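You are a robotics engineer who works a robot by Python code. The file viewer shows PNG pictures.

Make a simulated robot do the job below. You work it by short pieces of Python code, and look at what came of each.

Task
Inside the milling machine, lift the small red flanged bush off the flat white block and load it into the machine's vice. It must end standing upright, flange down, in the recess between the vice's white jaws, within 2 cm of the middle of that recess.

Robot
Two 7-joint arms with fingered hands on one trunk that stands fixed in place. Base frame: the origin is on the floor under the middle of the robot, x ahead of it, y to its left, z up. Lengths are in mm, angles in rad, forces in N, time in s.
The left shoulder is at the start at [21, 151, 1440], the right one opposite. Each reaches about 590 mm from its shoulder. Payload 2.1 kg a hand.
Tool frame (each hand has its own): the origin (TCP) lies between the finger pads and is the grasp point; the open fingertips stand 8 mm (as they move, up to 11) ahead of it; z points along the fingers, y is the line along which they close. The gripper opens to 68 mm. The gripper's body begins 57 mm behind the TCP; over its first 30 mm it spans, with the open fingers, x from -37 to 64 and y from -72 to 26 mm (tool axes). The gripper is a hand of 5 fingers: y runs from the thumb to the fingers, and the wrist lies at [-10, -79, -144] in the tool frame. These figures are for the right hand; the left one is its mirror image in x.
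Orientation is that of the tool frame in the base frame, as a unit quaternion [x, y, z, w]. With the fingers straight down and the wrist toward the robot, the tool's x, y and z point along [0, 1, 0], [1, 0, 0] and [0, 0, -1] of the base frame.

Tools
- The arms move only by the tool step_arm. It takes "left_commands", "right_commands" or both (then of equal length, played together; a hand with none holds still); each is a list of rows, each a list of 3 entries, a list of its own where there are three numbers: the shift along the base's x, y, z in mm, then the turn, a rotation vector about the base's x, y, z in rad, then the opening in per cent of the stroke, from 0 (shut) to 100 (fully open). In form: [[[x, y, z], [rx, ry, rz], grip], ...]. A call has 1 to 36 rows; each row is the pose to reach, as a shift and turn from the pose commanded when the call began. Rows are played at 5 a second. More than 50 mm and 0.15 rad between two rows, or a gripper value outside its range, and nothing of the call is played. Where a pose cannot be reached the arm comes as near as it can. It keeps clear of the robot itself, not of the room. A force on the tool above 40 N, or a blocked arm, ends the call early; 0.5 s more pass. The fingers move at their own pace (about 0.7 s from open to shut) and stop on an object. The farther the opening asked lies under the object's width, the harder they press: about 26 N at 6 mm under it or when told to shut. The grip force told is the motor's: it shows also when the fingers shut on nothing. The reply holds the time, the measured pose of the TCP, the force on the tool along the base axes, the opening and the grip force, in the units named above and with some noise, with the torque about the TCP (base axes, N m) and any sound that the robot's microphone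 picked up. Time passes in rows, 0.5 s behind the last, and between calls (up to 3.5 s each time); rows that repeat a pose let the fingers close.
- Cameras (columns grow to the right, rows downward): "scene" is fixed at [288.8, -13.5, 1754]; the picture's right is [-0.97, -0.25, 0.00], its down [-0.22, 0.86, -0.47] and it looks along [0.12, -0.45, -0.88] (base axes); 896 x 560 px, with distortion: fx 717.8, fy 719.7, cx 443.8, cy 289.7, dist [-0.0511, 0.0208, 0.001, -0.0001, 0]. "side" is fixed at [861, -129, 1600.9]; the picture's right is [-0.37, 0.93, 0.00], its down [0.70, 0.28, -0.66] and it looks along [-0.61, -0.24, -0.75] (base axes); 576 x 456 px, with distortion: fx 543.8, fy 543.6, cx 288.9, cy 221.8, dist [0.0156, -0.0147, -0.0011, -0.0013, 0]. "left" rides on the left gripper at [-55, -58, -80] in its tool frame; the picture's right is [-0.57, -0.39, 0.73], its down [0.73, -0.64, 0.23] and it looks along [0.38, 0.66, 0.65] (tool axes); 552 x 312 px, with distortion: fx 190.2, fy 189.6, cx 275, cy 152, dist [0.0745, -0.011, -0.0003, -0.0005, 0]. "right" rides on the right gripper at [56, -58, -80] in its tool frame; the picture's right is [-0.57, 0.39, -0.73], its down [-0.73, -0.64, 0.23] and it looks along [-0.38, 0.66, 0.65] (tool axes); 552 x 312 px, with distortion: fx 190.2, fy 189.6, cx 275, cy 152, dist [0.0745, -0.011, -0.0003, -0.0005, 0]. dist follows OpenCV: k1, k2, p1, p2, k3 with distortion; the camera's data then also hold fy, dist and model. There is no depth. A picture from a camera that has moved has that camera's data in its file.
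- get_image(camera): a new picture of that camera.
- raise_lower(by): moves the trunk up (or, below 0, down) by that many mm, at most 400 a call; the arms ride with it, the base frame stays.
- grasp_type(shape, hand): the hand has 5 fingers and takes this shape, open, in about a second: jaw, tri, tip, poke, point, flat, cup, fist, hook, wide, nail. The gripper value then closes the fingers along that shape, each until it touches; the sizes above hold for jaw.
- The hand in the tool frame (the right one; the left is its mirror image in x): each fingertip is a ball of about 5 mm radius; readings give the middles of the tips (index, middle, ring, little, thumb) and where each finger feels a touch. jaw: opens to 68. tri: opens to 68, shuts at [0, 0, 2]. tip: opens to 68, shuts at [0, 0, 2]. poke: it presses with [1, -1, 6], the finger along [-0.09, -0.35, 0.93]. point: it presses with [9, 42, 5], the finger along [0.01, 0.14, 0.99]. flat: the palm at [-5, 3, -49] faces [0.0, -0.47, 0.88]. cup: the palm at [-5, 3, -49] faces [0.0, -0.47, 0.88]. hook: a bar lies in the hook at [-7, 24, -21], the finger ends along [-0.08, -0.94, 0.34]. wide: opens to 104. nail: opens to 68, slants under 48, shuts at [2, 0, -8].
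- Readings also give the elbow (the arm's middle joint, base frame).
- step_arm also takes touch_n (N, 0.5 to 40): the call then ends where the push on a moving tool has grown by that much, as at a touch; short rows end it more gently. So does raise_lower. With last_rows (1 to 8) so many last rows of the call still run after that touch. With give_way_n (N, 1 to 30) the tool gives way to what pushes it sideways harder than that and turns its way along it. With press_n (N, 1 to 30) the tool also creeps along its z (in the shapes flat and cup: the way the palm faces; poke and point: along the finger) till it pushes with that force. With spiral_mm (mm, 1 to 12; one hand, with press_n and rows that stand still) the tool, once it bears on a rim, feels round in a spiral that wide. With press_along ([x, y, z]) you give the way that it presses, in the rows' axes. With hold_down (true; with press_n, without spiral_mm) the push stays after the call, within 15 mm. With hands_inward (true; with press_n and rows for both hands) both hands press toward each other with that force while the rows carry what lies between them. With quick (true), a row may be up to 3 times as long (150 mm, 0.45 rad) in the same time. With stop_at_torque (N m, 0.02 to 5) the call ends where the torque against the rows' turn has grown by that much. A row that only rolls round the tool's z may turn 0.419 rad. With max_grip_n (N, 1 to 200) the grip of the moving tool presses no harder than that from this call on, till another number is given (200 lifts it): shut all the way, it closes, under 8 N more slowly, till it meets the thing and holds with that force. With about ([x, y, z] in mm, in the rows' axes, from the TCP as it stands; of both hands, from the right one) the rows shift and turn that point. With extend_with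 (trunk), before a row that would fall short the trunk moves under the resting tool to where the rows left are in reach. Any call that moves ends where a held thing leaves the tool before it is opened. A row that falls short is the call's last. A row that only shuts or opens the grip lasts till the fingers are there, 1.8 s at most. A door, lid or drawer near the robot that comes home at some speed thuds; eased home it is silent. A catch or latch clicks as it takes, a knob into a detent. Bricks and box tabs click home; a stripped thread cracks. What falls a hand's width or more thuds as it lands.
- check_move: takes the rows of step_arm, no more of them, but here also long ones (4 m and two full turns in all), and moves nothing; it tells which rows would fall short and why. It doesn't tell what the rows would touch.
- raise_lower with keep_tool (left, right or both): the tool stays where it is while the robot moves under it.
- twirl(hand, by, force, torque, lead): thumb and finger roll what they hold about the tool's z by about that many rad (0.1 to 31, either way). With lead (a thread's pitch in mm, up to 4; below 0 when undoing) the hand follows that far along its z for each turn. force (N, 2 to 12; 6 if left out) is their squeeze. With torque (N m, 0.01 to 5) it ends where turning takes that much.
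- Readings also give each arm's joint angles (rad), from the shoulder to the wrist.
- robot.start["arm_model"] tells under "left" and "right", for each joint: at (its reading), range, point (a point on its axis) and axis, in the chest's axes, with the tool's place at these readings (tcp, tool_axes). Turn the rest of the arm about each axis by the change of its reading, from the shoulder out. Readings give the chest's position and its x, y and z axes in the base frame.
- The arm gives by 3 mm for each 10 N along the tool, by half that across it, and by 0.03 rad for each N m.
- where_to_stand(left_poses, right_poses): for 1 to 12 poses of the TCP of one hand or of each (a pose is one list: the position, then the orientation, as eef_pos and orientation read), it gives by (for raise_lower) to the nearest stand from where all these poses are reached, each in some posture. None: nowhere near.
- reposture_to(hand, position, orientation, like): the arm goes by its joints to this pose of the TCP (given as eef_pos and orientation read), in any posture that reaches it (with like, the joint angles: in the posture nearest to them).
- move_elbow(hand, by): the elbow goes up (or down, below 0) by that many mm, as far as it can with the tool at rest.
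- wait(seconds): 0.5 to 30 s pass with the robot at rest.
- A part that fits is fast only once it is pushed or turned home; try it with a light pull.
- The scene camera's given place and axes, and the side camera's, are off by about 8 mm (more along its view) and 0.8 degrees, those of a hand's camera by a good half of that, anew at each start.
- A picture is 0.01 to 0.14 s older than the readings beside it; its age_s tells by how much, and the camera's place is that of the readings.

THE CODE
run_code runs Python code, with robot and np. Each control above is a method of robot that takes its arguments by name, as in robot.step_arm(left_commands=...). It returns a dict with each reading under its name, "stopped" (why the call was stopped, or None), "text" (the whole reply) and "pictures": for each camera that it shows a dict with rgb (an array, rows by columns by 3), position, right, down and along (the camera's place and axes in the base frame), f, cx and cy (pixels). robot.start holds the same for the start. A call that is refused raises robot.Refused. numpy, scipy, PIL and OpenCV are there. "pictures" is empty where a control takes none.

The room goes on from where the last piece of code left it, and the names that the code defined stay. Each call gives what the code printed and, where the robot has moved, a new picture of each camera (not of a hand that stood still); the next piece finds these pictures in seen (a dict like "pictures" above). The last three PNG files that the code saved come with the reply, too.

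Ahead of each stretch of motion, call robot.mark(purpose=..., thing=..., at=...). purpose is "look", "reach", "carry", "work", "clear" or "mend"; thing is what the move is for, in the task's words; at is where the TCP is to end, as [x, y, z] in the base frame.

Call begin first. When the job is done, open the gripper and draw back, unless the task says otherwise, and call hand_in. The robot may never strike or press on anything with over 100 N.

Request:
begin()

```text
The code runs in /workdir/runs/start0.
time: 0.0
left_eef_pos: [299.8, -20.3, 1184.6]
left_orientation: [0.707, 0.707, 0.0, -0.001]
left_contact_force: [-0.5, 0.9, 0.8]
left_wrist_torque: [-0.04, -0.03, -0.02]
left_opening: 67.6
left_finger_force: 0.0
left_shape: jaw
left_fingertips: [[-4.6, 37.1, 1.6], [7.1, 38.8, 2.8], [17.7, 38.8, 0.0], [27.8, 37.1, -12.3], [0.8, -38.8, 0.8]]
left_joint angles: [0.483, 0.133, -0.977, 1.955, -0.066, -1.751, 0.97]
left_elbow: [135.9, 161.4, 1250.7]
right_eef_pos: [166.2, -249.1, 1159.8]
right_orientation: [0.707, 0.707, -0.002, 0.0]
right_contact_force: [-0.5, 0.9, 0.0]
right_wrist_torque: [-0.01, -0.02, -0.02]
right_opening: 67.6
right_finger_force: 0.0
right_shape: jaw
right_fingertips: [[4.2, 37.0, 2.7], [-7.4, 39.6, 3.0], [-17.8, 39.4, 0.2], [-27.2, 37.1, -12.4], [0.3, -39.3, 1.1]]
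right_joint angles: [-0.935, 0.487, 0.504, 2.482, 0.606, -0.99, 0.129]
right_elbow: [-116.0, -264.1, 1313.1]
trunk travel left (down, up): [-679.0, 225.0]
chest position: [3.7, -1.7, 1439.0]
chest axes: [[1.0, 0.0002, -0.0074], [-0.0002, 1.0, 0.0013], [0.0074, -0.0013, 1.0]]
at 0 s; pictures: scene, right, left, side
```

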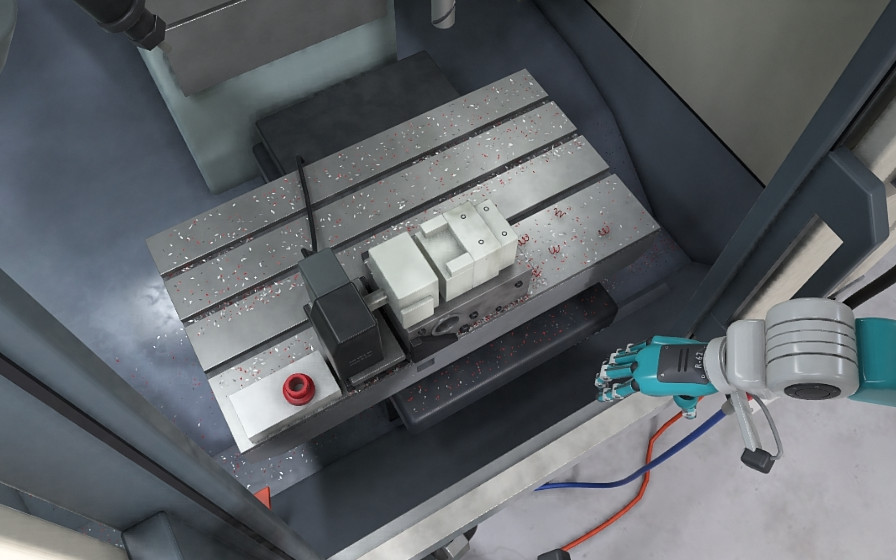

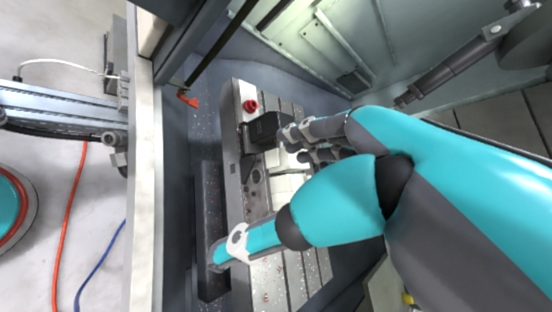

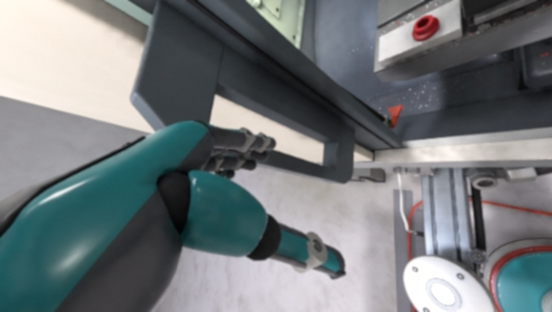

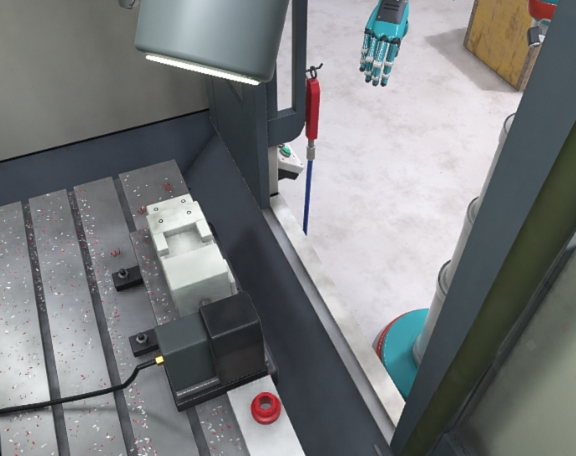

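```python
import numpy as np, cv2
from PIL import Image
S=robot.start
print(S.keys())
P=S['pictures']
for k,v in P.items():
    print(k,{a:(b if a!='rgb' else b.shape) for a,b in v.items()})
def crop(pic,x0,y0,x1,y1,s,name):
    im=Image.fromarray(pic['rgb'][y0:y1,x0:x1].astype(np.uint8)).resize(((x1-x0)*s,(y1-y0)*s),Image.BICUBIC)
    im.save(name)
crop(P['scene'],210,320,370,460,6,'a.png')
crop(P['scene'],350,180,550,350,5,'b.png')
crop(P['side'],110,180,330,456,4,'c.png')
print(S['arm_model'])
```

```text
dict_keys(['stopped', 'text', 'time', 'left_eef_pos', 'left_orientation', 'left_contact_force', 'left_wrist_torque', 'left_opening', 'left_finger_force', 'left_shape', 'left_fingertips', 'left_joint angles', 'left_elbow', 'right_eef_pos', 'right_orientation', 'right_contact_force', 'right_wrist_torque', 'right_opening', 'right_finger_force', 'right_shape', 'right_fingertips', 'right_joint angles', 'right_elbow', 'trunk travel left (down, up)', 'chest position', 'chest axes', 'pictures', 'arm_model'])
scene {'position': array([ 288.8,  -13.5, 1754. ]), 'right': array([-0.9684, -0.2495,  0.    ]), 'down': array([-0.2206,  0.8562, -0.4671]), 'along': array([ 0.1165, -0.4523, -0.8842]), 'f': 717.8, 'cx': 443.8, 'cy': 289.7, 'fy': 719.7, 'dist': array([-0.0511,  0.0208,  0.001 , -0.0001,  0.    ]), 'model': 'radial', 'age_s': 0.08, 'rgb': (560, 896, 3)}
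right {'position': array([ 108.3, -192.3, 1238.5]), 'right': array([ 0.3891, -0.5663,  0.7265]), 'down': array([-0.6402, -0.7334, -0.2287]), 'along': array([ 0.6623, -0.3762, -0.648 ]), 'f': 190.2, 'cx': 275.0, 'cy': 152.0, 'fy': 189.6, 'dist': array([ 0.0745, -0.011 , -0.0003, -0.0005,  0.    ]), 'model': 'radial', 'age_s': 0.046, 'rgb': (312, 552, 3)}
left {'position': array([ 242.5,  -77. , 1265.4]), 'right': array([-0.3895, -0.5649, -0.7274]), 'down': array([-0.6403,  0.7338, -0.227 ]), 'along': array([ 0.662 ,  0.3775, -0.6475]), 'f': 190.2, 'cx': 275.0, 'cy': 152.0, 'fy': 189.6, 'dist': array([ 0.0745, -0.011 , -0.0003, -0.0005,  0.    ]), 'model': 'radial', 'age_s': 0.03, 'rgb': (312, 552, 3)}
side {'position': array([ 861. , -129. , 1600.9]), 'right': array([-0.3696,  0.9292,  0.    ]), 'down': array([ 0.699 ,  0.278 , -0.6589]), 'along': array([-0.6123, -0.2435, -0.7522]), 'f': 543.8, 'cx': 288.9, 'cy': 221.8, 'fy': 543.6, 'dist': array([ 0.0156, -0.0147, -0.0011, -0.0013,  0.    ]), 'model': 'radial', 'age_s': 0.051, 'rgb': (456, 576, 3)}
{'left': {'at': [0.48328, 0.13317, -0.97738, 1.95477, -0.0672, -1.74987, 0.9704], 'range': [[-1.15192, 2.96706], [-0.40143, 2.56563], [-2.56563, 2.56563], [0.03491, 2.51327], [-2.86234, 2.86234], [-2.00713, 2.00713], [-3.00197, 3.00197]], 'point': [[17.7, 93.6, 0.1], [17.7, 152.8, 0.0], [48.0, 161.4, -57.5], [132.5, 160.7, -187.4], [170.0, 103.7, -175.4], [215.7, -7.5, -109.5], [249.1, -7.6, -153.1]], 'axis': [[0.0, -1.0, 0.0013], [0.8847, 0.0006, 0.4661], [-0.462, -0.1316, 0.8771], [-0.6989, -0.5548, -0.4514], [-0.3332, 0.811, -0.4809], [-0.6549, -0.566, -0.5008], [-0.6081, 0.0012, 0.7938]], 'slides': [False, False, False, False, False, False, False], 'tcp': [296.0, -17.6, -252.7], 'tool_axes': [[-0.0002, 1.0, -0.0017], [1.0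, 0.0002, 0.0079], [0.0079, -0.0017, -1.0]]}, 'right': {'at': [-0.93515, 0.48712, 0.5044, 2.48273, 0.60563, -0.98925, 0.12968], 'range': [[-1.15192, 2.96706], [-0.40143, 2.56563], [-2.56563, 2.56563], [0.03491, 2.51327], [-2.86234, 2.86234], [-2.00713, 2.00713], [-3.00197, 3.00197]], 'point': [[17.7, -89.7, 0.3], [17.7, -148.9, 0.4], [-28.8, -179.6, -34.0], [-119.6, -262.1, -128.7], [-52.5, -271.0, -143.9], [83.4, -256.1, -134.7], [116.9, -256.2, -178.4]], 'axis': [[0.0, -1.0, 0.0013], [-0.595, 0.0011, 0.8038], [-0.7103, -0.4687, -0.5251], [0.0418, -0.7728, 0.6333], [0.9918, 0.1086, 0.0672], [0.103, -0.9913, 0.0817], [0.6079, -0.0023, -0.794]], 'slides': [False, False, False, False, False, False, False], 'tcp': [163.7, -246.6, -278.0], 'tool_axes': [[-0.0004, 1.0, -0.0032], [1.0, 0.0004, 0.0077], [0.0077, -0.0032, -1.0]]}}
at 0 s; pictures: a.png, b.png, c.png
```

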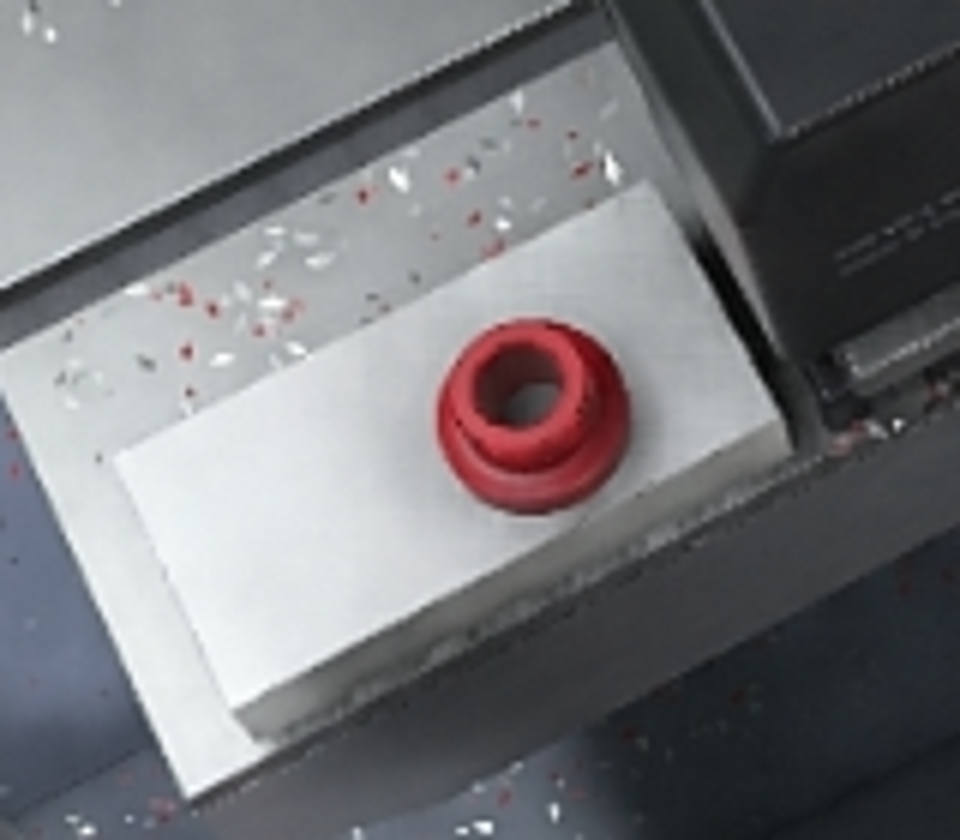

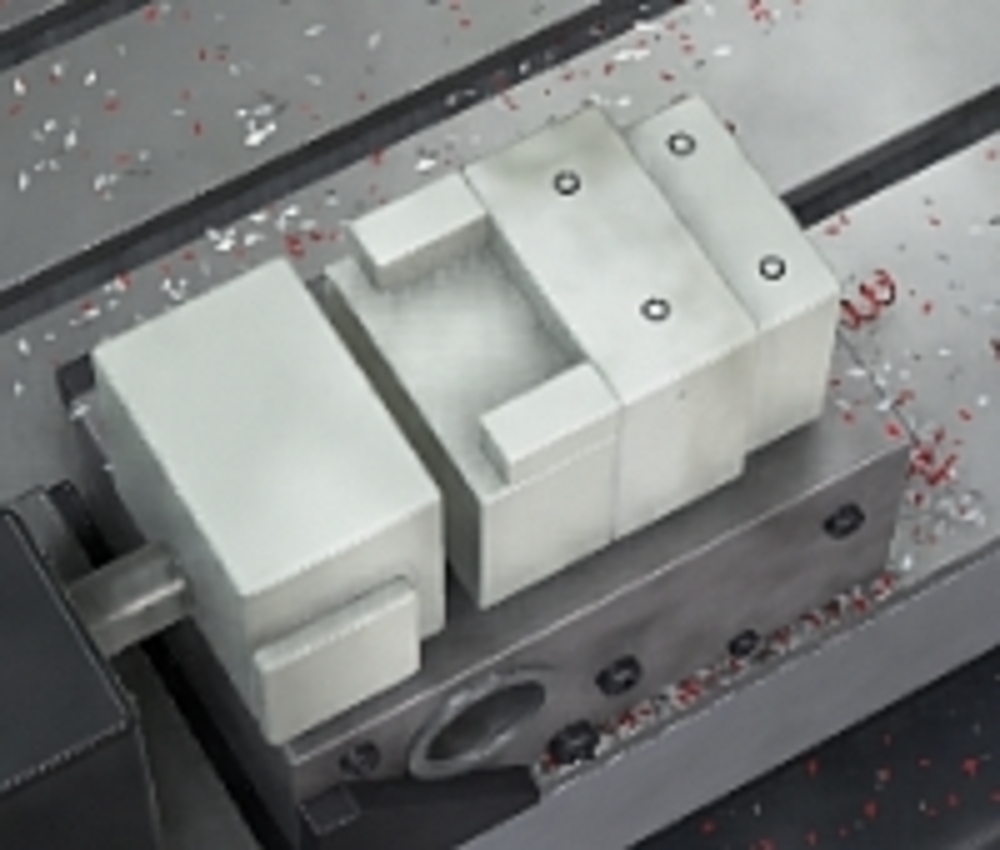

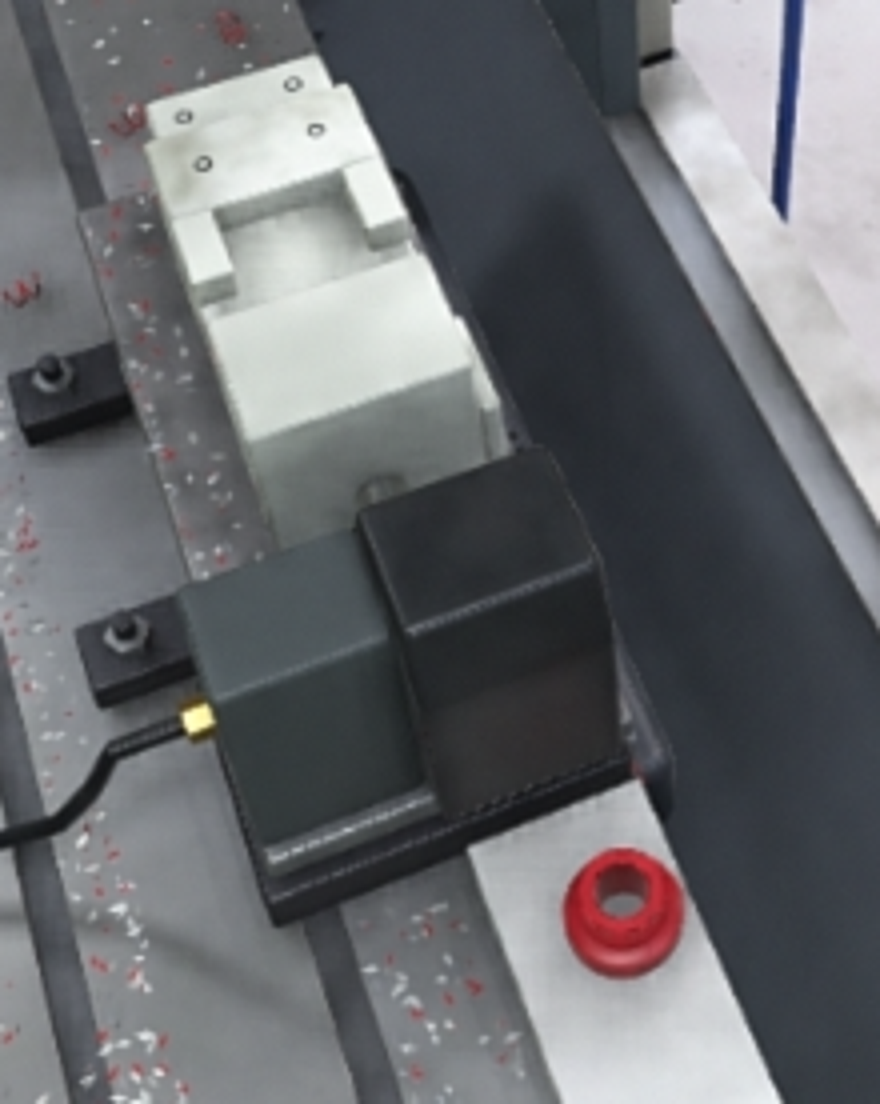

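```python
def K(p): return np.array([[p['f'],0,p['cx']],[0,p.get('fy',p['f']),p['cy']],[0,0,1.]])
def Rm(p): return np.array([p['right'],p['down'],p['along']],float)
def ray(p,uv):
    n=cv2.undistortPointsIter(np.array([[uv]],float),K(p),np.array(p['dist'],float),None,None,(cv2.TERM_CRITERIA_COUNT|cv2.TERM_CRITERIA_EPS,100,1e-9))[0,0]
    d=Rm(p).T@np.array([n[0],n[1],1.]); return np.array(p['position'],float),d/np.linalg.norm(d)
def proj(p,X):
    X=np.atleast_2d(np.array(X,float)); c=(X-p['position'])@Rm(p).T
    uv,_=cv2.projectPoints(c,np.zeros(3),np.zeros(3),K(p),np.array(p['dist'],float)); return uv[:,0]
def tri(obs):
    A=np.zeros((3,3));b=np.zeros(3);rs=[]
    for p,uv in obs:
        o,d=ray(p,uv);M=np.eye(3)-np.outer(d,d);A+=M;b+=M@o;rs.append((o,M))
    X=np.linalg.solve(A,b);return X,[round(float(np.linalg.norm(M@(X-o))),1) for o,M in rs]
def onz(p,uv,z):
    o,d=ray(p,uv);return o+d*(z-o[2])/d[2]
np.set_printoptions(precision=1,suppress=True)
def A_(x,y): return (210+(x+.5)/6-.5,320+(y+.5)/6-.5)
def B_(x,y): return (350+(x+.5)/5-.5,180+(y+.5)/5-.5)
def C_(x,y): return (110+(x+.5)/4-.5,180+(y+.5)/4-.5)
pts={'bushtop':(A_(520,383),C_(623,888)),
'screw1':(B_(567,182),C_(204,163)),'screw2':(B_(655,309),C_(316,129)),'screw3':(B_(681,144),C_(184,117)),'screw4':(B_(771,267),C_(293,84)),
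'mj_far_back':(B_(92,352),C_(251,441)),'mj_near_back':(B_(245,595),C_(470,371)),'mj_far_front':(B_(285,257),C_(209,322)),'mj_near_front':(B_(440,494),C_(421,254)),
'earfar_in_root':(B_(487,213),C_(213,208)),'earnear_in_root':(B_(587,362),C_(343,168)),
'earfar_in_tip':(B_(379,267),C_(233,274)),'earnear_in_tip':(B_(480,417),C_(368,228)),
'blk_far':(A_(645,179),C_(470,850)),'blk_near':(A_(783,417),C_(640,781)),
}
for k,(a,b) in pts.items():
    print(k,*tri([(P['scene'],a),(P['side'],b)]))
crop(P['left'],360,0,500,100,7,'a.png')
crop(P['right'],200,60,340,240,6,'b.png')
```

```text
bushtop [ 569.7 -288.2  831.9] [7.2, 7.2]
screw1 [ 398.3 -538.5  944.2] [3.7, 3.7]
screw2 [ 366.2 -504.8  945.4] [3.6, 3.6]
screw3 [ 372.2 -565.1  934.3] [3.5, 3.5]
screw4 [ 339.9 -531.5  935.8] [3.5, 3.5]
mj_far_back [ 507.3 -456.2  941.3] [4.7, 4.7]
mj_near_back [ 448.7 -397.2  940.1] [5.3, 5.3]
mj_far_front [ 465.9 -497.5  941.7] [4.2, 4.2]
mj_near_front [ 407.5 -437.2  943.3] [4.4, 4.4]
earfar_in_root [ 416.9 -523.9  943.1] [3.9, 3.9]
earnear_in_root [ 379.9 -485.3  944. ] [3.6, 3.6]
earfar_in_tip [ 441.1 -501.7  940. ] [4.2, 4.2]
earnear_in_tip [ 403.2 -462.4  942.9] [4.1, 4.1]
blk_far [ 566.7 -353.8  802.9] [6.7, 6.7]
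blk_near [ 516.3 -304.9  802.1] [7.1, 7.1]
at 0 s; pictures: a.png, b.png
```

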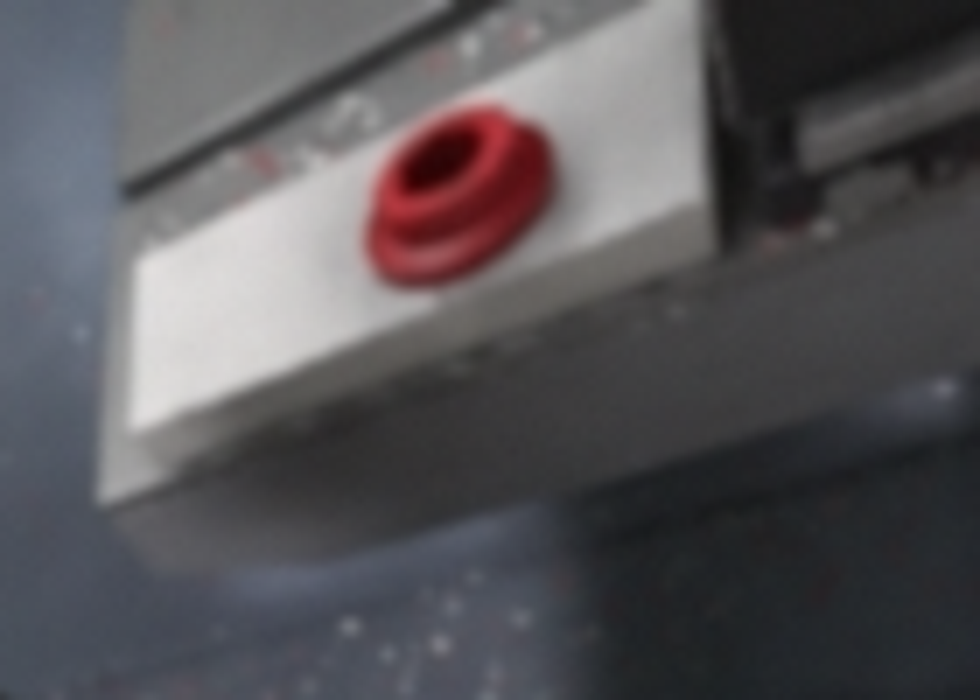

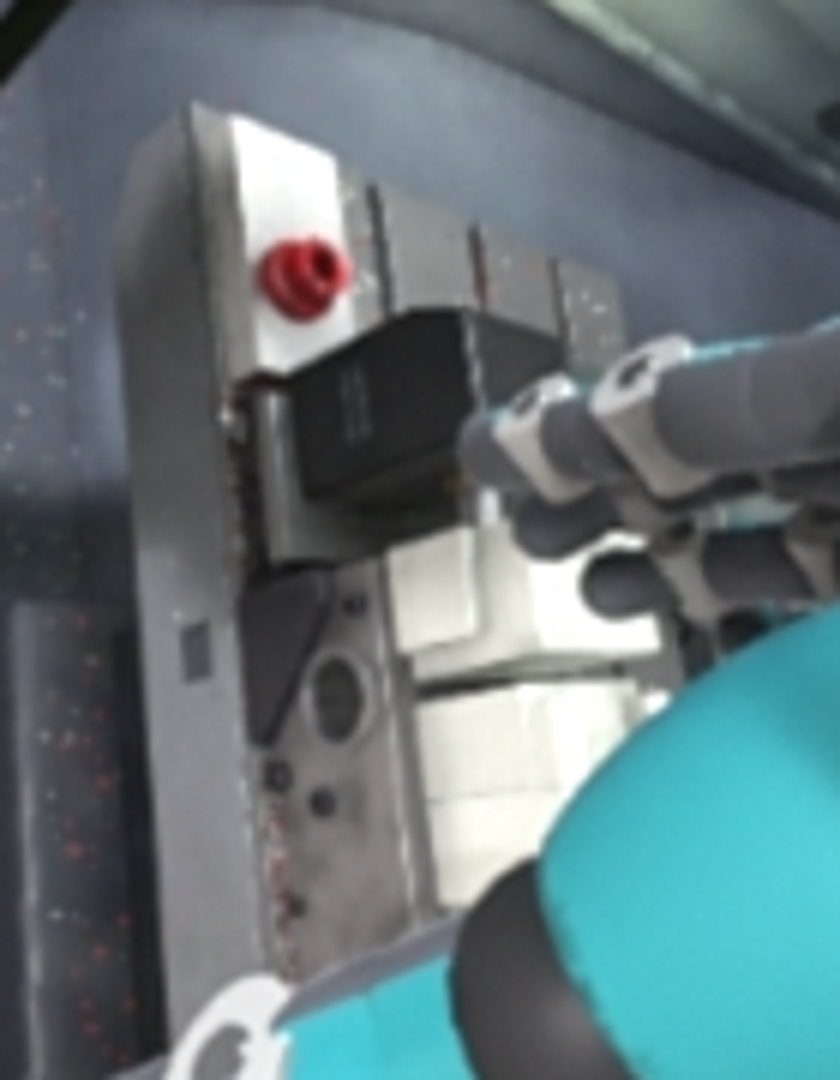

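```python
from scipy.spatial.transform import Rotation as Rot
def tips(S,h):
    R=Rot.from_quat(S[h+'_orientation']).as_matrix()
    return np.array(S[h+'_eef_pos'])+np.array(S[h+'_fingertips'])@R.T
T=tips(S,'right');print(T)
print(proj(P['scene'],T));print(proj(P['side'],T));print(proj(P['right'],T));print(proj(P['left'],tips(S,'left')))
crop(P['scene'],580,320,720,430,7,'a.png')
crop(P['side'],340,0,430,100,9,'b.png')
crop(P['side'],180,0,576,456,2,'c.png')
print(tri([(P['scene'],A_(520,383)),(P['side'],C_(623,888)),(P['left'],(360+445/7-.5,160/7-.5)),(P['right'],(200+323/6-.5,60+266/6-.5))]))
```

```text
[[ 203.2 -244.9 1157. ]
 [ 205.8 -256.5 1156.7]
 [ 205.6 -266.9 1159.5]
 [ 203.3 -276.3 1172.2]
 [ 126.9 -248.8 1158.8]]
[[605.4 404.5]
 [604.4 391.6]
 [607.  379.7]
 [614.  365.3]
 [694.  420.5]]
[[385.3  79.7]
 [376.7  79.1]
 [369.9  75.7]
 [364.9  65.6]
 [396.3  50.4]]
[[285.5 147.1]
 [295.  156.5]
 [305.2 165.9]
 [325.5 174.1]
 [232.3 260.9]]
[[266.3 147.1]
 [258.1 157.7]
 [247.7 167. ]
 [227.2 175.5]
 [319.1 261.5]]
(array([ 569.3, -281.6,  839.9]), [11.6, 5.2, 5.8, 14.1])
at 0 s; pictures: a.png, b.png, c.png
```

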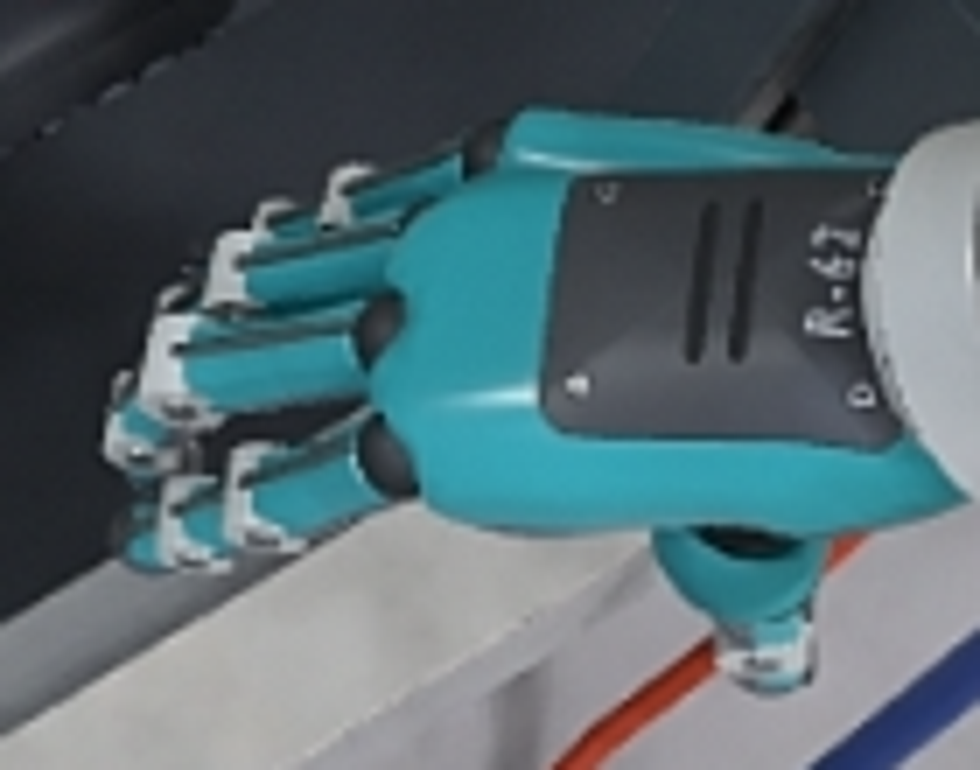

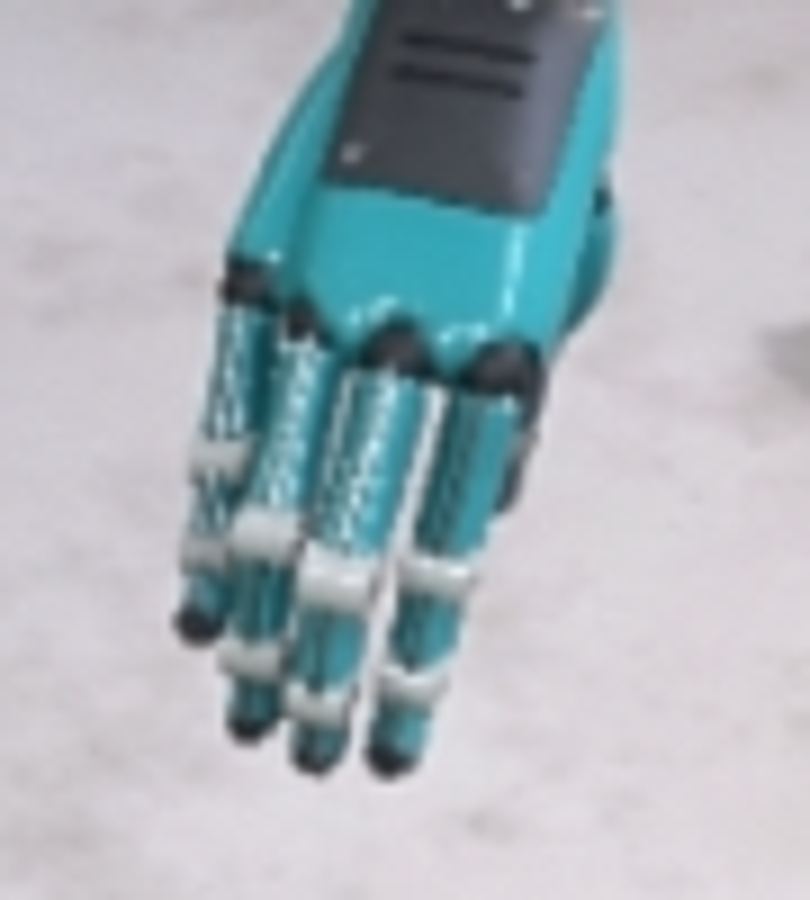

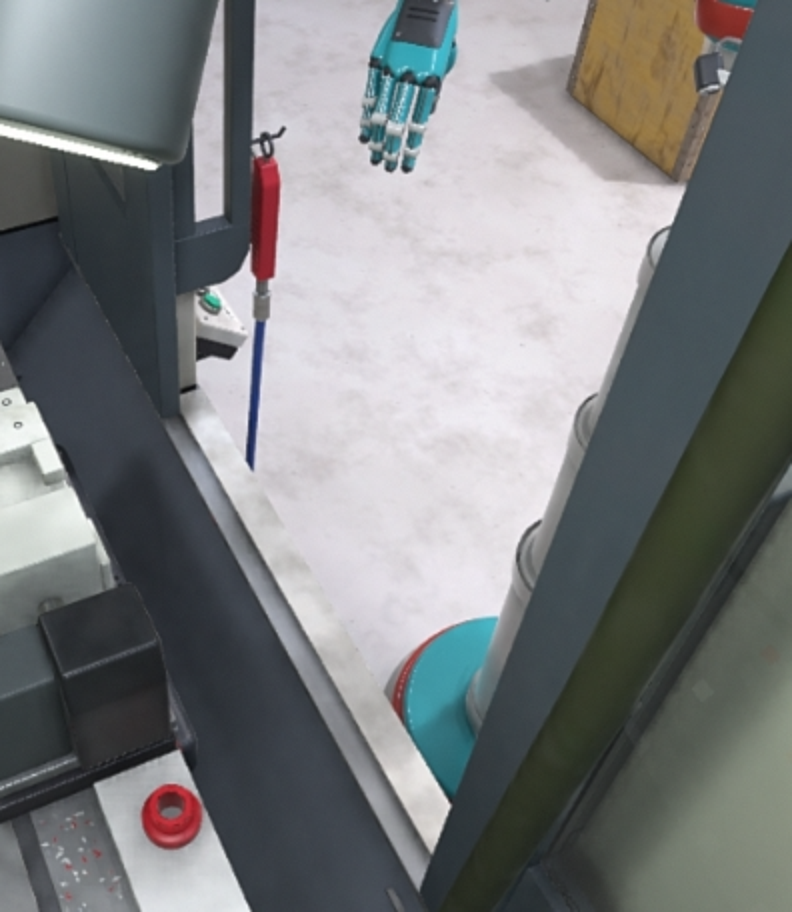

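```python
crop(P['scene'],0,0,896,560,2,'a.png')
crop(P['left'],0,0,552,312,3,'b.png')
crop(P['right'],0,0,552,312,3,'c.png')
```

```text
at 0 s; pictures: a.png, b.png, c.png
```

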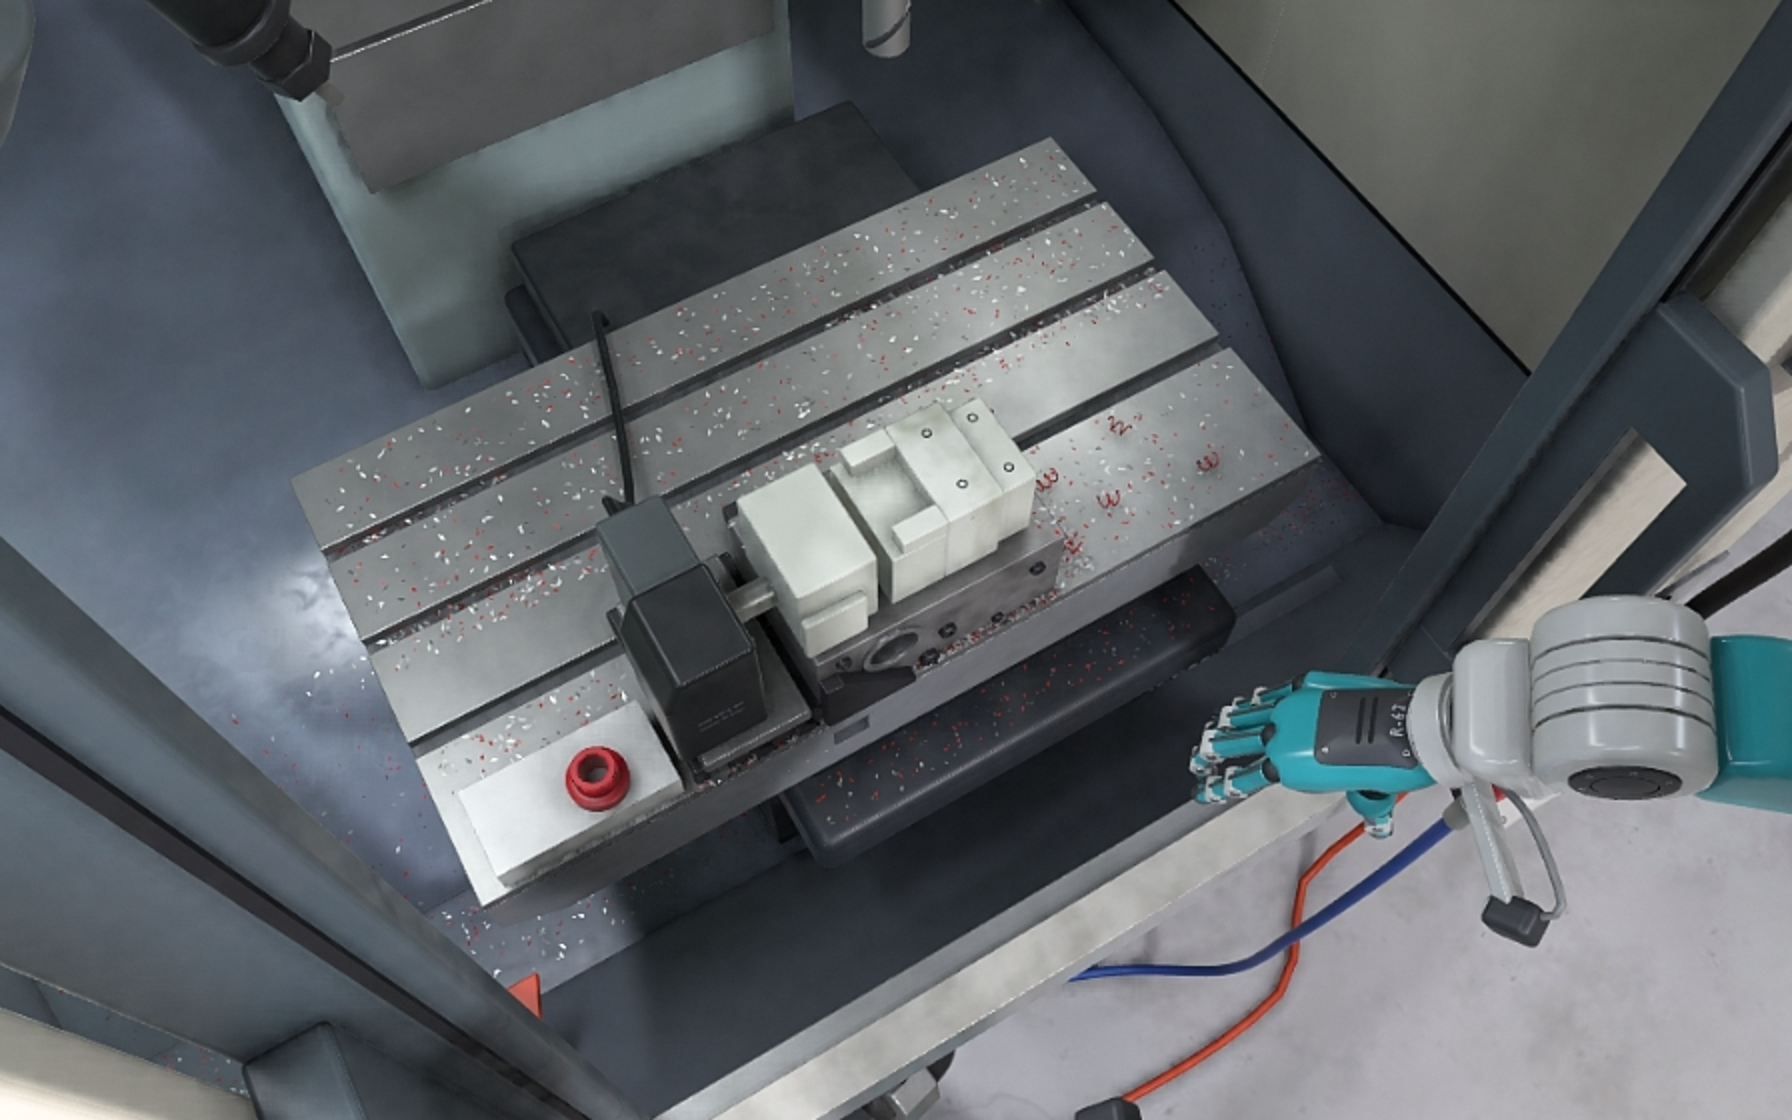

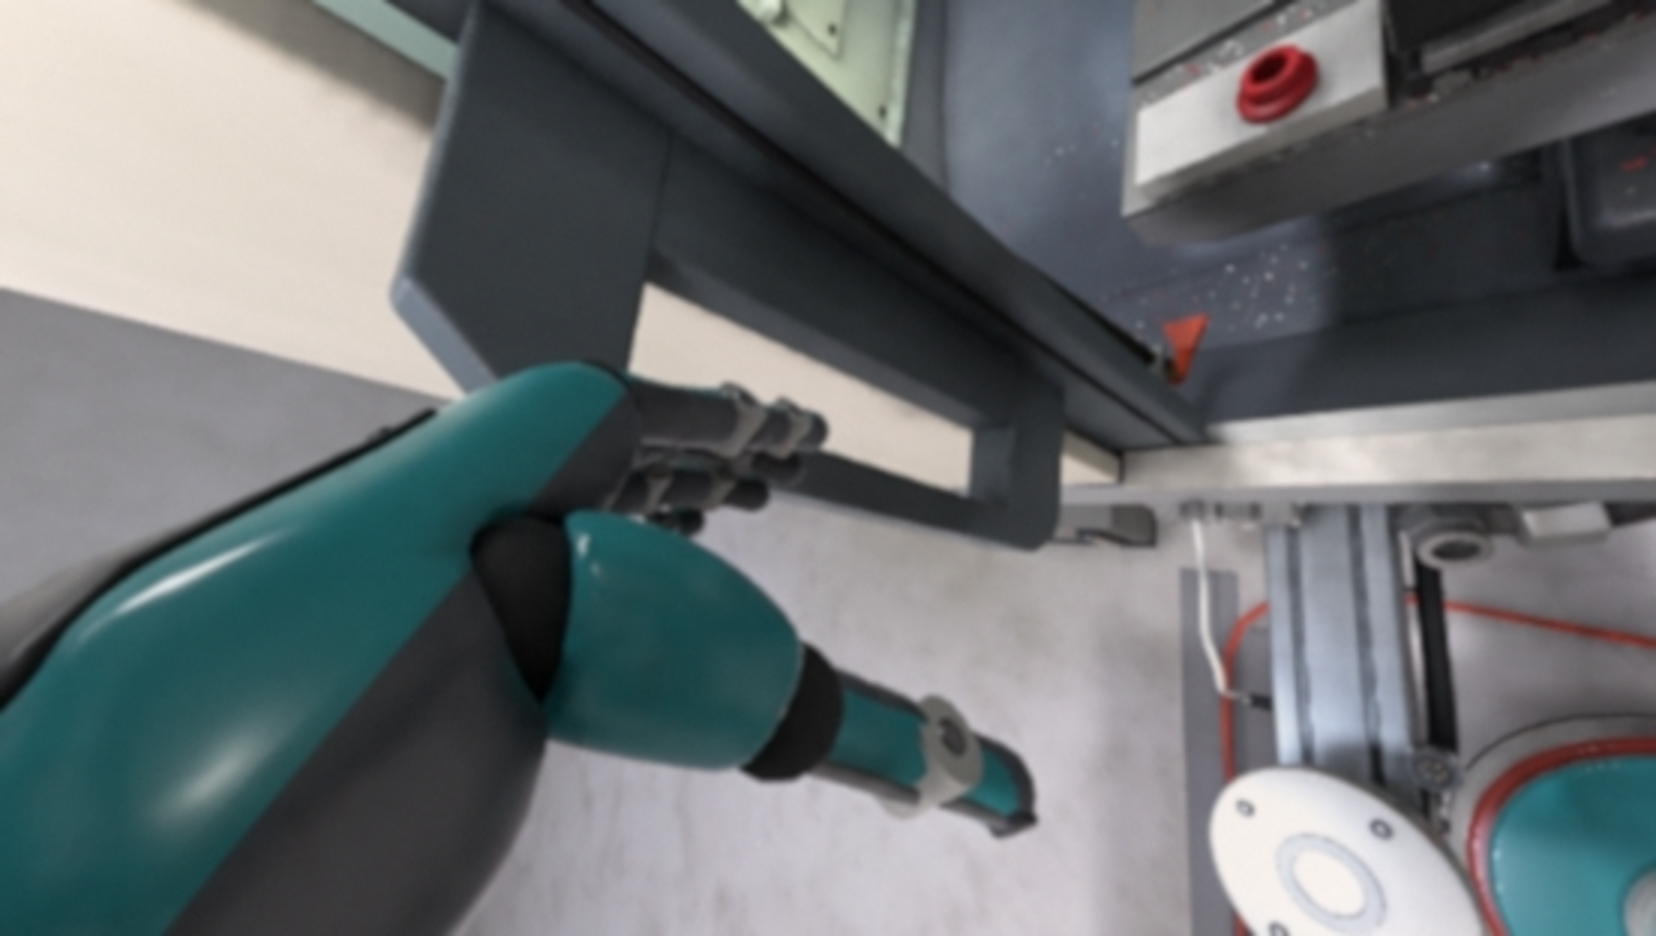

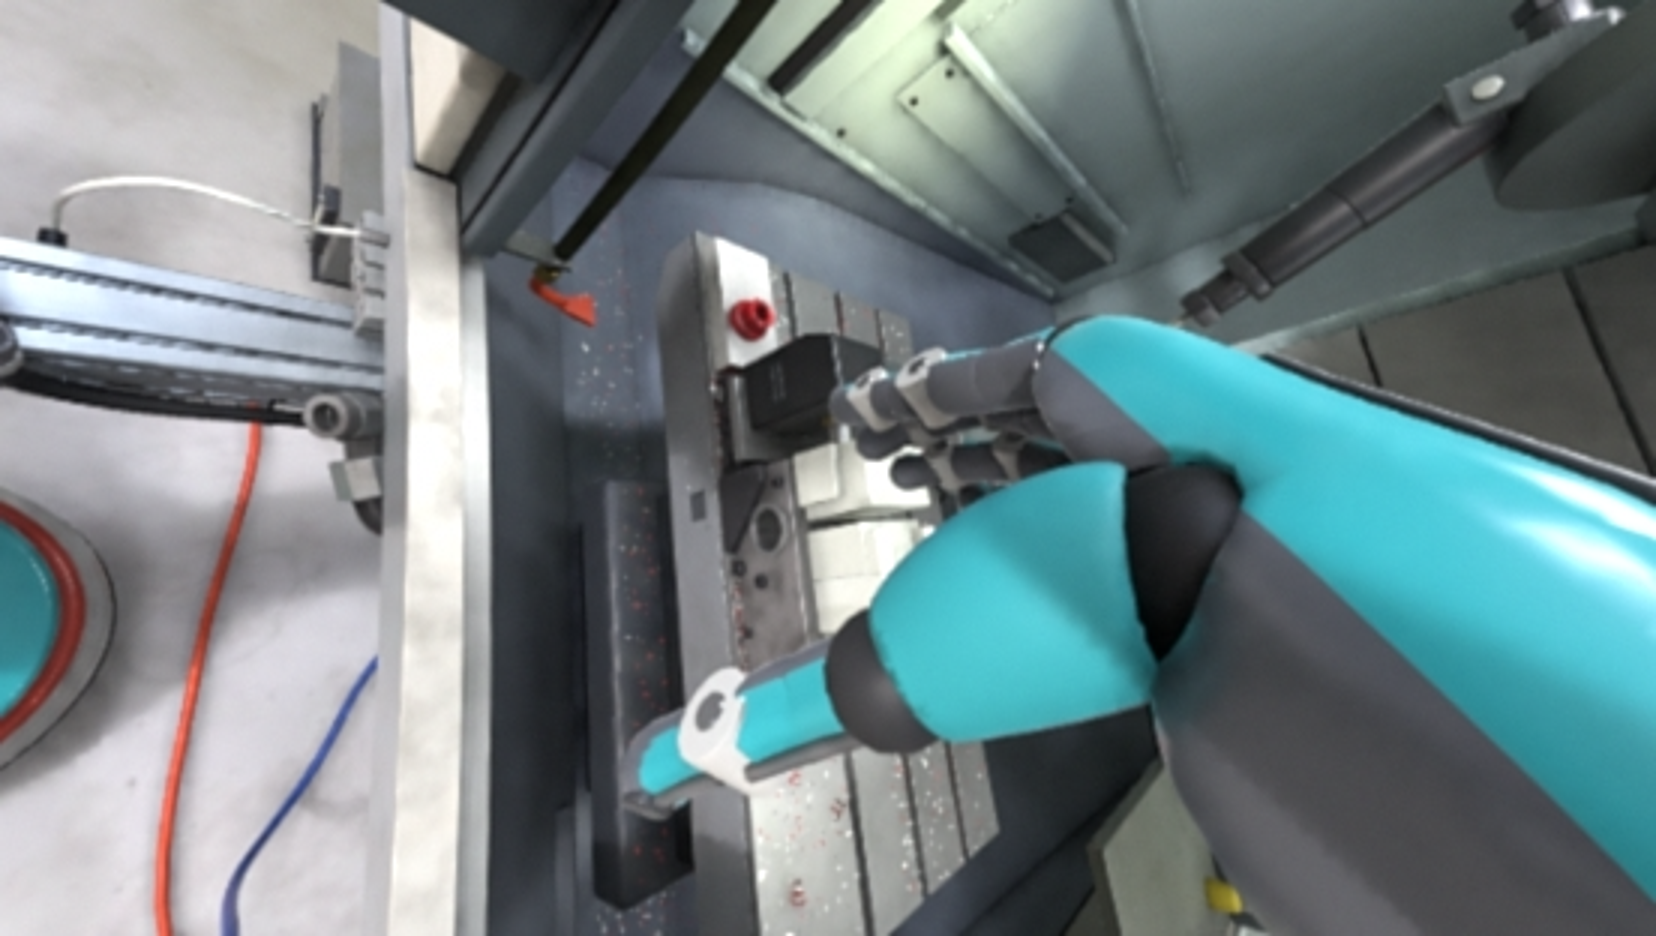

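```python
from scipy.optimize import least_squares
def sc(s,x0=0,y0=0): return lambda x,y:(x0+(x+.5)/s-.5,y0+(y+.5)/s-.5)
S2=sc(2);L3=sc(3);R3=sc(3);D2=sc(2,180,0);L7=sc(7,360,0);R6=sc(6,200,60);H7=sc(7,580,320);H9=sc(9,340,0)
obs={k:{'scene':a,'side':b} for k,(a,b) in pts.items()}
obs['bushtop'].update(left=L7(443,158),right=R6(323,266))
obs['blk_near'].update(left=L7(707,200),right=R6(257,376))
obs['blk_near2']={'scene':A_(232,710),'left':L7(131,431),'right':R6(230,117)}
obs['blk_far2']={'scene':A_(114,459),'left':L7(137,264),'right':R6(335,158)}
obs['tab_corner']={'scene':A_(190,801),'left':L7(98,503),'right':R6(192,103)}
obs['doorL']={'left':L3(1120,483),'right':R3(415,166)}
obs['nozzle']={'scene':S2(537,973),'left':L3(1207,315),'right':R3(595,323)}
obs['hole1']={'scene':B_(618,675),'right':R6(321,801)}
obs['hole2']={'scene':B_(358,760),'right':R6(354,602)}
obs['hole3']={'scene':B_(744,642),'right':R6(294,906)}
obs['label']={'scene':S2(852,728),'right':R6(197,652)}
known=[('side',T[0],H9(393,752)),('side',T[1],H9(315,752)),('side',T[2],H9(250,720)),('side',T[3],H9(198,621)),('scene',T[0],H7(143,535)),
 ('right',T[0],R6(492,452)),('right',T[2],R6(617,585)),('left',tips(S,'left')[0],L3(808,430)),('left',tips(S,'left')[2],L3(750,493))]
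cams=['scene','side','left','right']
def adj(p,x):
    q=dict(p);R=Rot.from_rotvec(x[3:]).as_matrix()
    Rc=Rm(p).T; U,_,Vt=np.linalg.svd(Rc);Rc=U@Vt
    Rn=Rc@R
    q['position']=np.array(p['position'])+Rc@x[:3];q['right'],q['down'],q['along']=Rn.T;return q
names=list(obs)
X0=np.array([tri([(P[c],uv) for c,uv in obs[n].items()])[0] for n in names])
flat=[['screw1','screw2','earfar_in_root','earnear_in_root','earfar_in_tip','earnear_in_tip'],['mj_far_back','mj_near_back','mj_far_front','mj_near_front'],['blk_far','blk_near','blk_near2','blk_far2'],['screw3','screw4']]
def res(v):
    r=[];C={c:adj(P[c],v[6*i:6*i+6]) for i,c in enumerate(cams)};X=v[24:].reshape(-1,3)
    for i,c in enumerate(cams):
        s=1 if i<2 else .6
        r+=list(v[6*i:6*i+3]/(s*np.array([4,4,7])))+list(v[6*i+3:6*i+6]/(s*.009))
    for n,x in zip(names,X):
        for c,uv in obs[n].items(): r+=list((proj(C[c],x)[0]-uv)/.6)
    for c,x,uv in known: r+=list((proj(C[c],x)[0]-uv)/(1.5 if c in('scene','side') else 3))
    for g in flat:
        z=np.array([X[names.index(n),2] for n in g]);r+=list((z-z.mean())/.5)
    return np.array(r)
o=least_squares(res,np.r_[np.zeros(24),X0.ravel()],loss='soft_l1',x_scale='jac')
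print(o.cost)
for i,c in enumerate(cams):print(c,o.x[6*i:6*i+3],np.degrees(o.x[6*i+3:6*i+6]))
CAL={c:o.x[6*i:6*i+6] for i,c in enumerate(cams)}
C={c:adj(P[c],CAL[c]) for c in cams}
X=dict(zip(names,o.x[24:].reshape(-1,3)))
for n in names:print(n,X[n],[proj(C[c],X[n])[0]-uv for c,uv in obs[n].items()])
for c,x,uv in known:print(c,proj(C[c],x)[0]-uv)
```

```text
14.686244101305942
scene [  0.   -0.1 -18.1] [-0.5 -0.  -0.3]
side [ 1.1 -2.4  4.5] [0.3 0.2 0.1]
left [-0.9  2.2  2.5] [-0.1 -0.2  0.2]
right [2.2 5.8 2.2] [-0.4  0.2  0. ]
bushtop [ 565.7 -279.6  840.6] [array([-0. ,  0.1]), array([-0. , -0.1]), array([-0.1,  0.2]), array([0.3, 0.4])]
screw1 [ 395.5 -530.1  951.1] [array([0.2, 0.2]), array([-0.2,  0.3])]
screw2 [ 363.2 -497.3  951.2] [array([0.2, 0.1]), array([-0.1,  0.4])]
screw3 [ 369.7 -555.9  942.6] [array([-0., -0.]), array([ 0., -0.])]
screw4 [ 336.9 -523.4  942.6] [array([ 0., -0.]), array([0. , 0.1])]
mj_far_back [ 504.6 -447.   950.1] [array([0.1, 0.1]), array([-0.1,  0.1])]
mj_near_back [ 446.  -388.4  949.8] [array([-0.4,  0. ]), array([ 0., -1.])]
mj_far_front [ 463.3 -488.3  950. ] [array([0.1, 0.1]), array([-0.1,  0.1])]
mj_near_front [ 404.6 -429.4  950. ] [array([0.1, 0. ]), array([-0. ,  0.1])]
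earfar_in_root [ 414.3 -515.   951.1] [array([0. , 0.1]), array([-0.1,  0. ])]
earnear_in_root [ 377.1 -477.2  951.1] [array([ 0.1, -0.2]), array([0.2, 0.2])]
earfar_in_tip [ 438.8 -491.5  950.9] [array([-0.5, -0.2]), array([ 0.2, -0.7])]
earnear_in_tip [ 400.5 -453.8  951. ] [array([-0.1, -0.2]), array([ 0.2, -0.2])]
blk_far [ 562.6 -344.9  811.3] [array([0.3, 0.1]), array([-0.1,  0.3])]
blk_near [ 512.2 -296.3  811. ] [array([-0.2, -0. ]), array([ 0. , -0.4]), array([0.1, 0. ]), array([ 0.2, -1.2])]
blk_near2 [ 611.3 -197.5  811.2] [array([ 0., -0.]), array([0. , 0.4]), array([0.4, 0.1])]
blk_far2 [ 660.4 -245.9  811.2] [array([-0.2,  0.1]), array([ 0.2, -0.3]), array([-0.6,  0.2])]
tab_corner [ 621.2 -179.9  786.5] [array([-0., -0.]), array([0.1, 0.1]), array([ 0.1, -0.1])]
doorL [499.6   2.3 661.3] [array([ 0. , -0.1]), array([-0., -0.])]
nozzle [ 650.8 -188.4  499.1] [array([ 0.1, -0.1]), array([-0.4, -0.2]), array([-0.3,  0.1])]
hole1 [ 357.  -448.5  827.5] [array([ 0., -0.]), array([-0., -0.])]
hole2 [ 417.6 -387.8  864.1] [array([-0.,  0.]), array([0., 0.])]
hole3 [ 325.  -481.1  801.1] [array([ 0., -0.]), array([-0., -0.])]
label [ 413.6 -387.7  746.5] [array([-0.,  0.]), array([0., 0.])]
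side [-0.2  0.2]
side [-0.1 -0.4]
side [ 0.3 -0.2]
side [1.  0.7]
scene [ 0.4 -0.6]
right [0.4 2.5]
right [-0.3 -0.1]
left [-0.9  0.4]
left [-0.5 -0.1]
at 0 s; pictures: none, as the robot has not moved
```

```python
def uw(p): return np.array([(p[0]+p[1])/2**.5,(p[0]-p[1])/2**.5,p[2]])
def show(n,ob):
    x,e=tri([(C[c],uv) for c,uv in ob.items()]);print(n,x,'uw',uw(x),e);return x
show('plug',{'left':L3(1255,701),'right':R3(52,237)})
show('knob',{'left':L3(1455,548),'right':R3(326,413)})
show('doorL inner',{'left':L3(1205,442),'right':R3(465,255),'scene':S2(645,1118)})
show('handleL top',{'left':L3(480,0),'scene':S2(245,1068)})
show('coolant tip',{'right':R3(1183,318),'scene':S2(335,100)})
for n,uv in [('doorR',D2(180,415)),('doorR front',D2(197,388)),('sill out',D2(330,600)),('sill in',D2(280,620))]:
    x=onz(C['side'],uv,661);print(n,x,uw(x))
for n,uv in [('floor far',B_(327,268)),('floor near',B_(481,497))]:
    for z in (935,939,943):
        x=onz(C['scene'],uv,z);print(n,z,x,uw(x))
show('ear tip bottom',{'scene':B_(381,289),'side':C_(236,294)})
show('black top',{'scene':S2(678,684),'side':C_(595,562)})
show('black top2',{'scene':S2(625,600),'side':C_(410,633)})
show('black top3',{'scene':S2(752,652),'side':C_(541,447)})
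for n in X: print(n,uw(X[n]))
def ori(yaw,tilt,roll=0):
    R0=np.array([[0,1,0],[1,0,0],[0,0,-1.]]).T
    return (Rot.from_euler('z',yaw,degrees=True)*Rot.from_euler('y',-tilt,degrees=True)*Rot.from_matrix(R0)*Rot.from_euler('z',roll,degrees=True))
for tilt in (0,15,30,45,60):
    a=[566,-280,832]+list(ori(-13,tilt).as_quat());b=[414,-478,962]+list(ori(-40,tilt).as_quat())
    print(tilt,robot.where_to_stand(right_poses=[a])['text'],'|',robot.where_to_stand(right_poses=[b])['text'],'|',robot.where_to_stand(right_poses=[a,b])['text'])
```

```text
plug [317.4  99.5 476.5] uw [294.7 154.1 476.5] [0.4, 0.4]
knob [ 325.4 -118.1  533.4] uw [146.6 313.6 533.4] [1.5, 1.5]
doorL inner [487.3 -78.4 640.8] uw [289.1 400.  640.8] [6.2, 5.6, 11.6]
handleL top [ 524.6  -33.1 1251. ] uw [ 347.5  394.3 1251. ] [10.9, 10.9]
coolant tip [ 774.2 -550.7 1140.9] uw [ 158.1  936.9 1140.9] [0.3, 0.3]
doorR [  57.7 -491.8  661. ] [-306.9  388.6  661. ]
doorR front [   9.1 -490.   661. ] [-340.  353.  661.]
sill out [ 239.8 -248.7  661. ] [ -6.3 345.5 661. ]
sill in [ 281.2 -288.3  661. ] [ -5.1 402.7 661. ]
floor far 935 [ 454.7 -496.8  935. ] [-29.8 672.8 935. ]
floor far 939 [ 453.9 -494.5  939. ] [-28.7 670.6 939. ]
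floor far 943 [ 453.1 -492.1  943. ] [-27.6 668.4 943. ]
floor near 935 [ 396.2 -439.1  935. ] [-30.3 590.6 935. ]
floor near 939 [ 395.6 -437.   939. ] [-29.2 588.8 939. ]
floor near 943 [ 395.1 -434.9  943. ] [-28.1 586.9 943. ]
ear tip bottom [ 438.5 -493.6  935.6] uw [-39.  659.1 935.6] [0.1, 0.1]
black top [ 501.9 -314.2  944.4] uw [132.7 577.  944.4] [0.2, 0.2]
black top2 [ 552.1 -359.4  948.8] uw [136.3 644.6 948.8] [0.0, 0.0]
black top3 [ 464.2 -350.2  941.6] uw [ 80.6 575.9 941.6] [1.9, 1.9]
bushtop [202.3 597.7 840.6]
screw1 [-95.1 654.5 951.1]
screw2 [-94.8 608.4 951.2]
screw3 [-131.7  654.5  942.6]
screw4 [-131.8  608.3  942.6]
mj_far_back [ 40.7 672.9 950.1]
mj_near_back [ 40.7 590.  949.8]
mj_far_front [-17.7 672.9 950. ]
mj_near_front [-17.5 589.7 950. ]
earfar_in_root [-71.2 657.1 951.1]
earnear_in_root [-70.7 604.1 951.1]
earfar_in_tip [-37.3 657.8 950.9]
earnear_in_tip [-37.7 604.1 951. ]
blk_far [154.  641.7 811.3]
blk_near [152.6 571.7 811. ]
blk_near2 [292.6 571.9 811.2]
blk_far2 [293.1 640.9 811.2]
tab_corner [312.  566.4 786.5]
doorL [354.9 351.6 661.3]
nozzle [326.9 593.4 499.1]
hole1 [-64.7 569.6 827.5]
hole2 [ 21.  569.5 864.1]
hole3 [-110.4  569.9  801.1]
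label [ 18.3 566.6 746.5]
0 by: None | by: None | by: None
15 by: None | by: -400.0 | by: None
30 by: -600.0 | by: -400.0 | by: -500.0
45 by: -600.0 | by: -400.0 | by: -500.0
60 by: -600.0 | by: -400.0 | by: -600.0
at 0 s; pictures: scene, side
```

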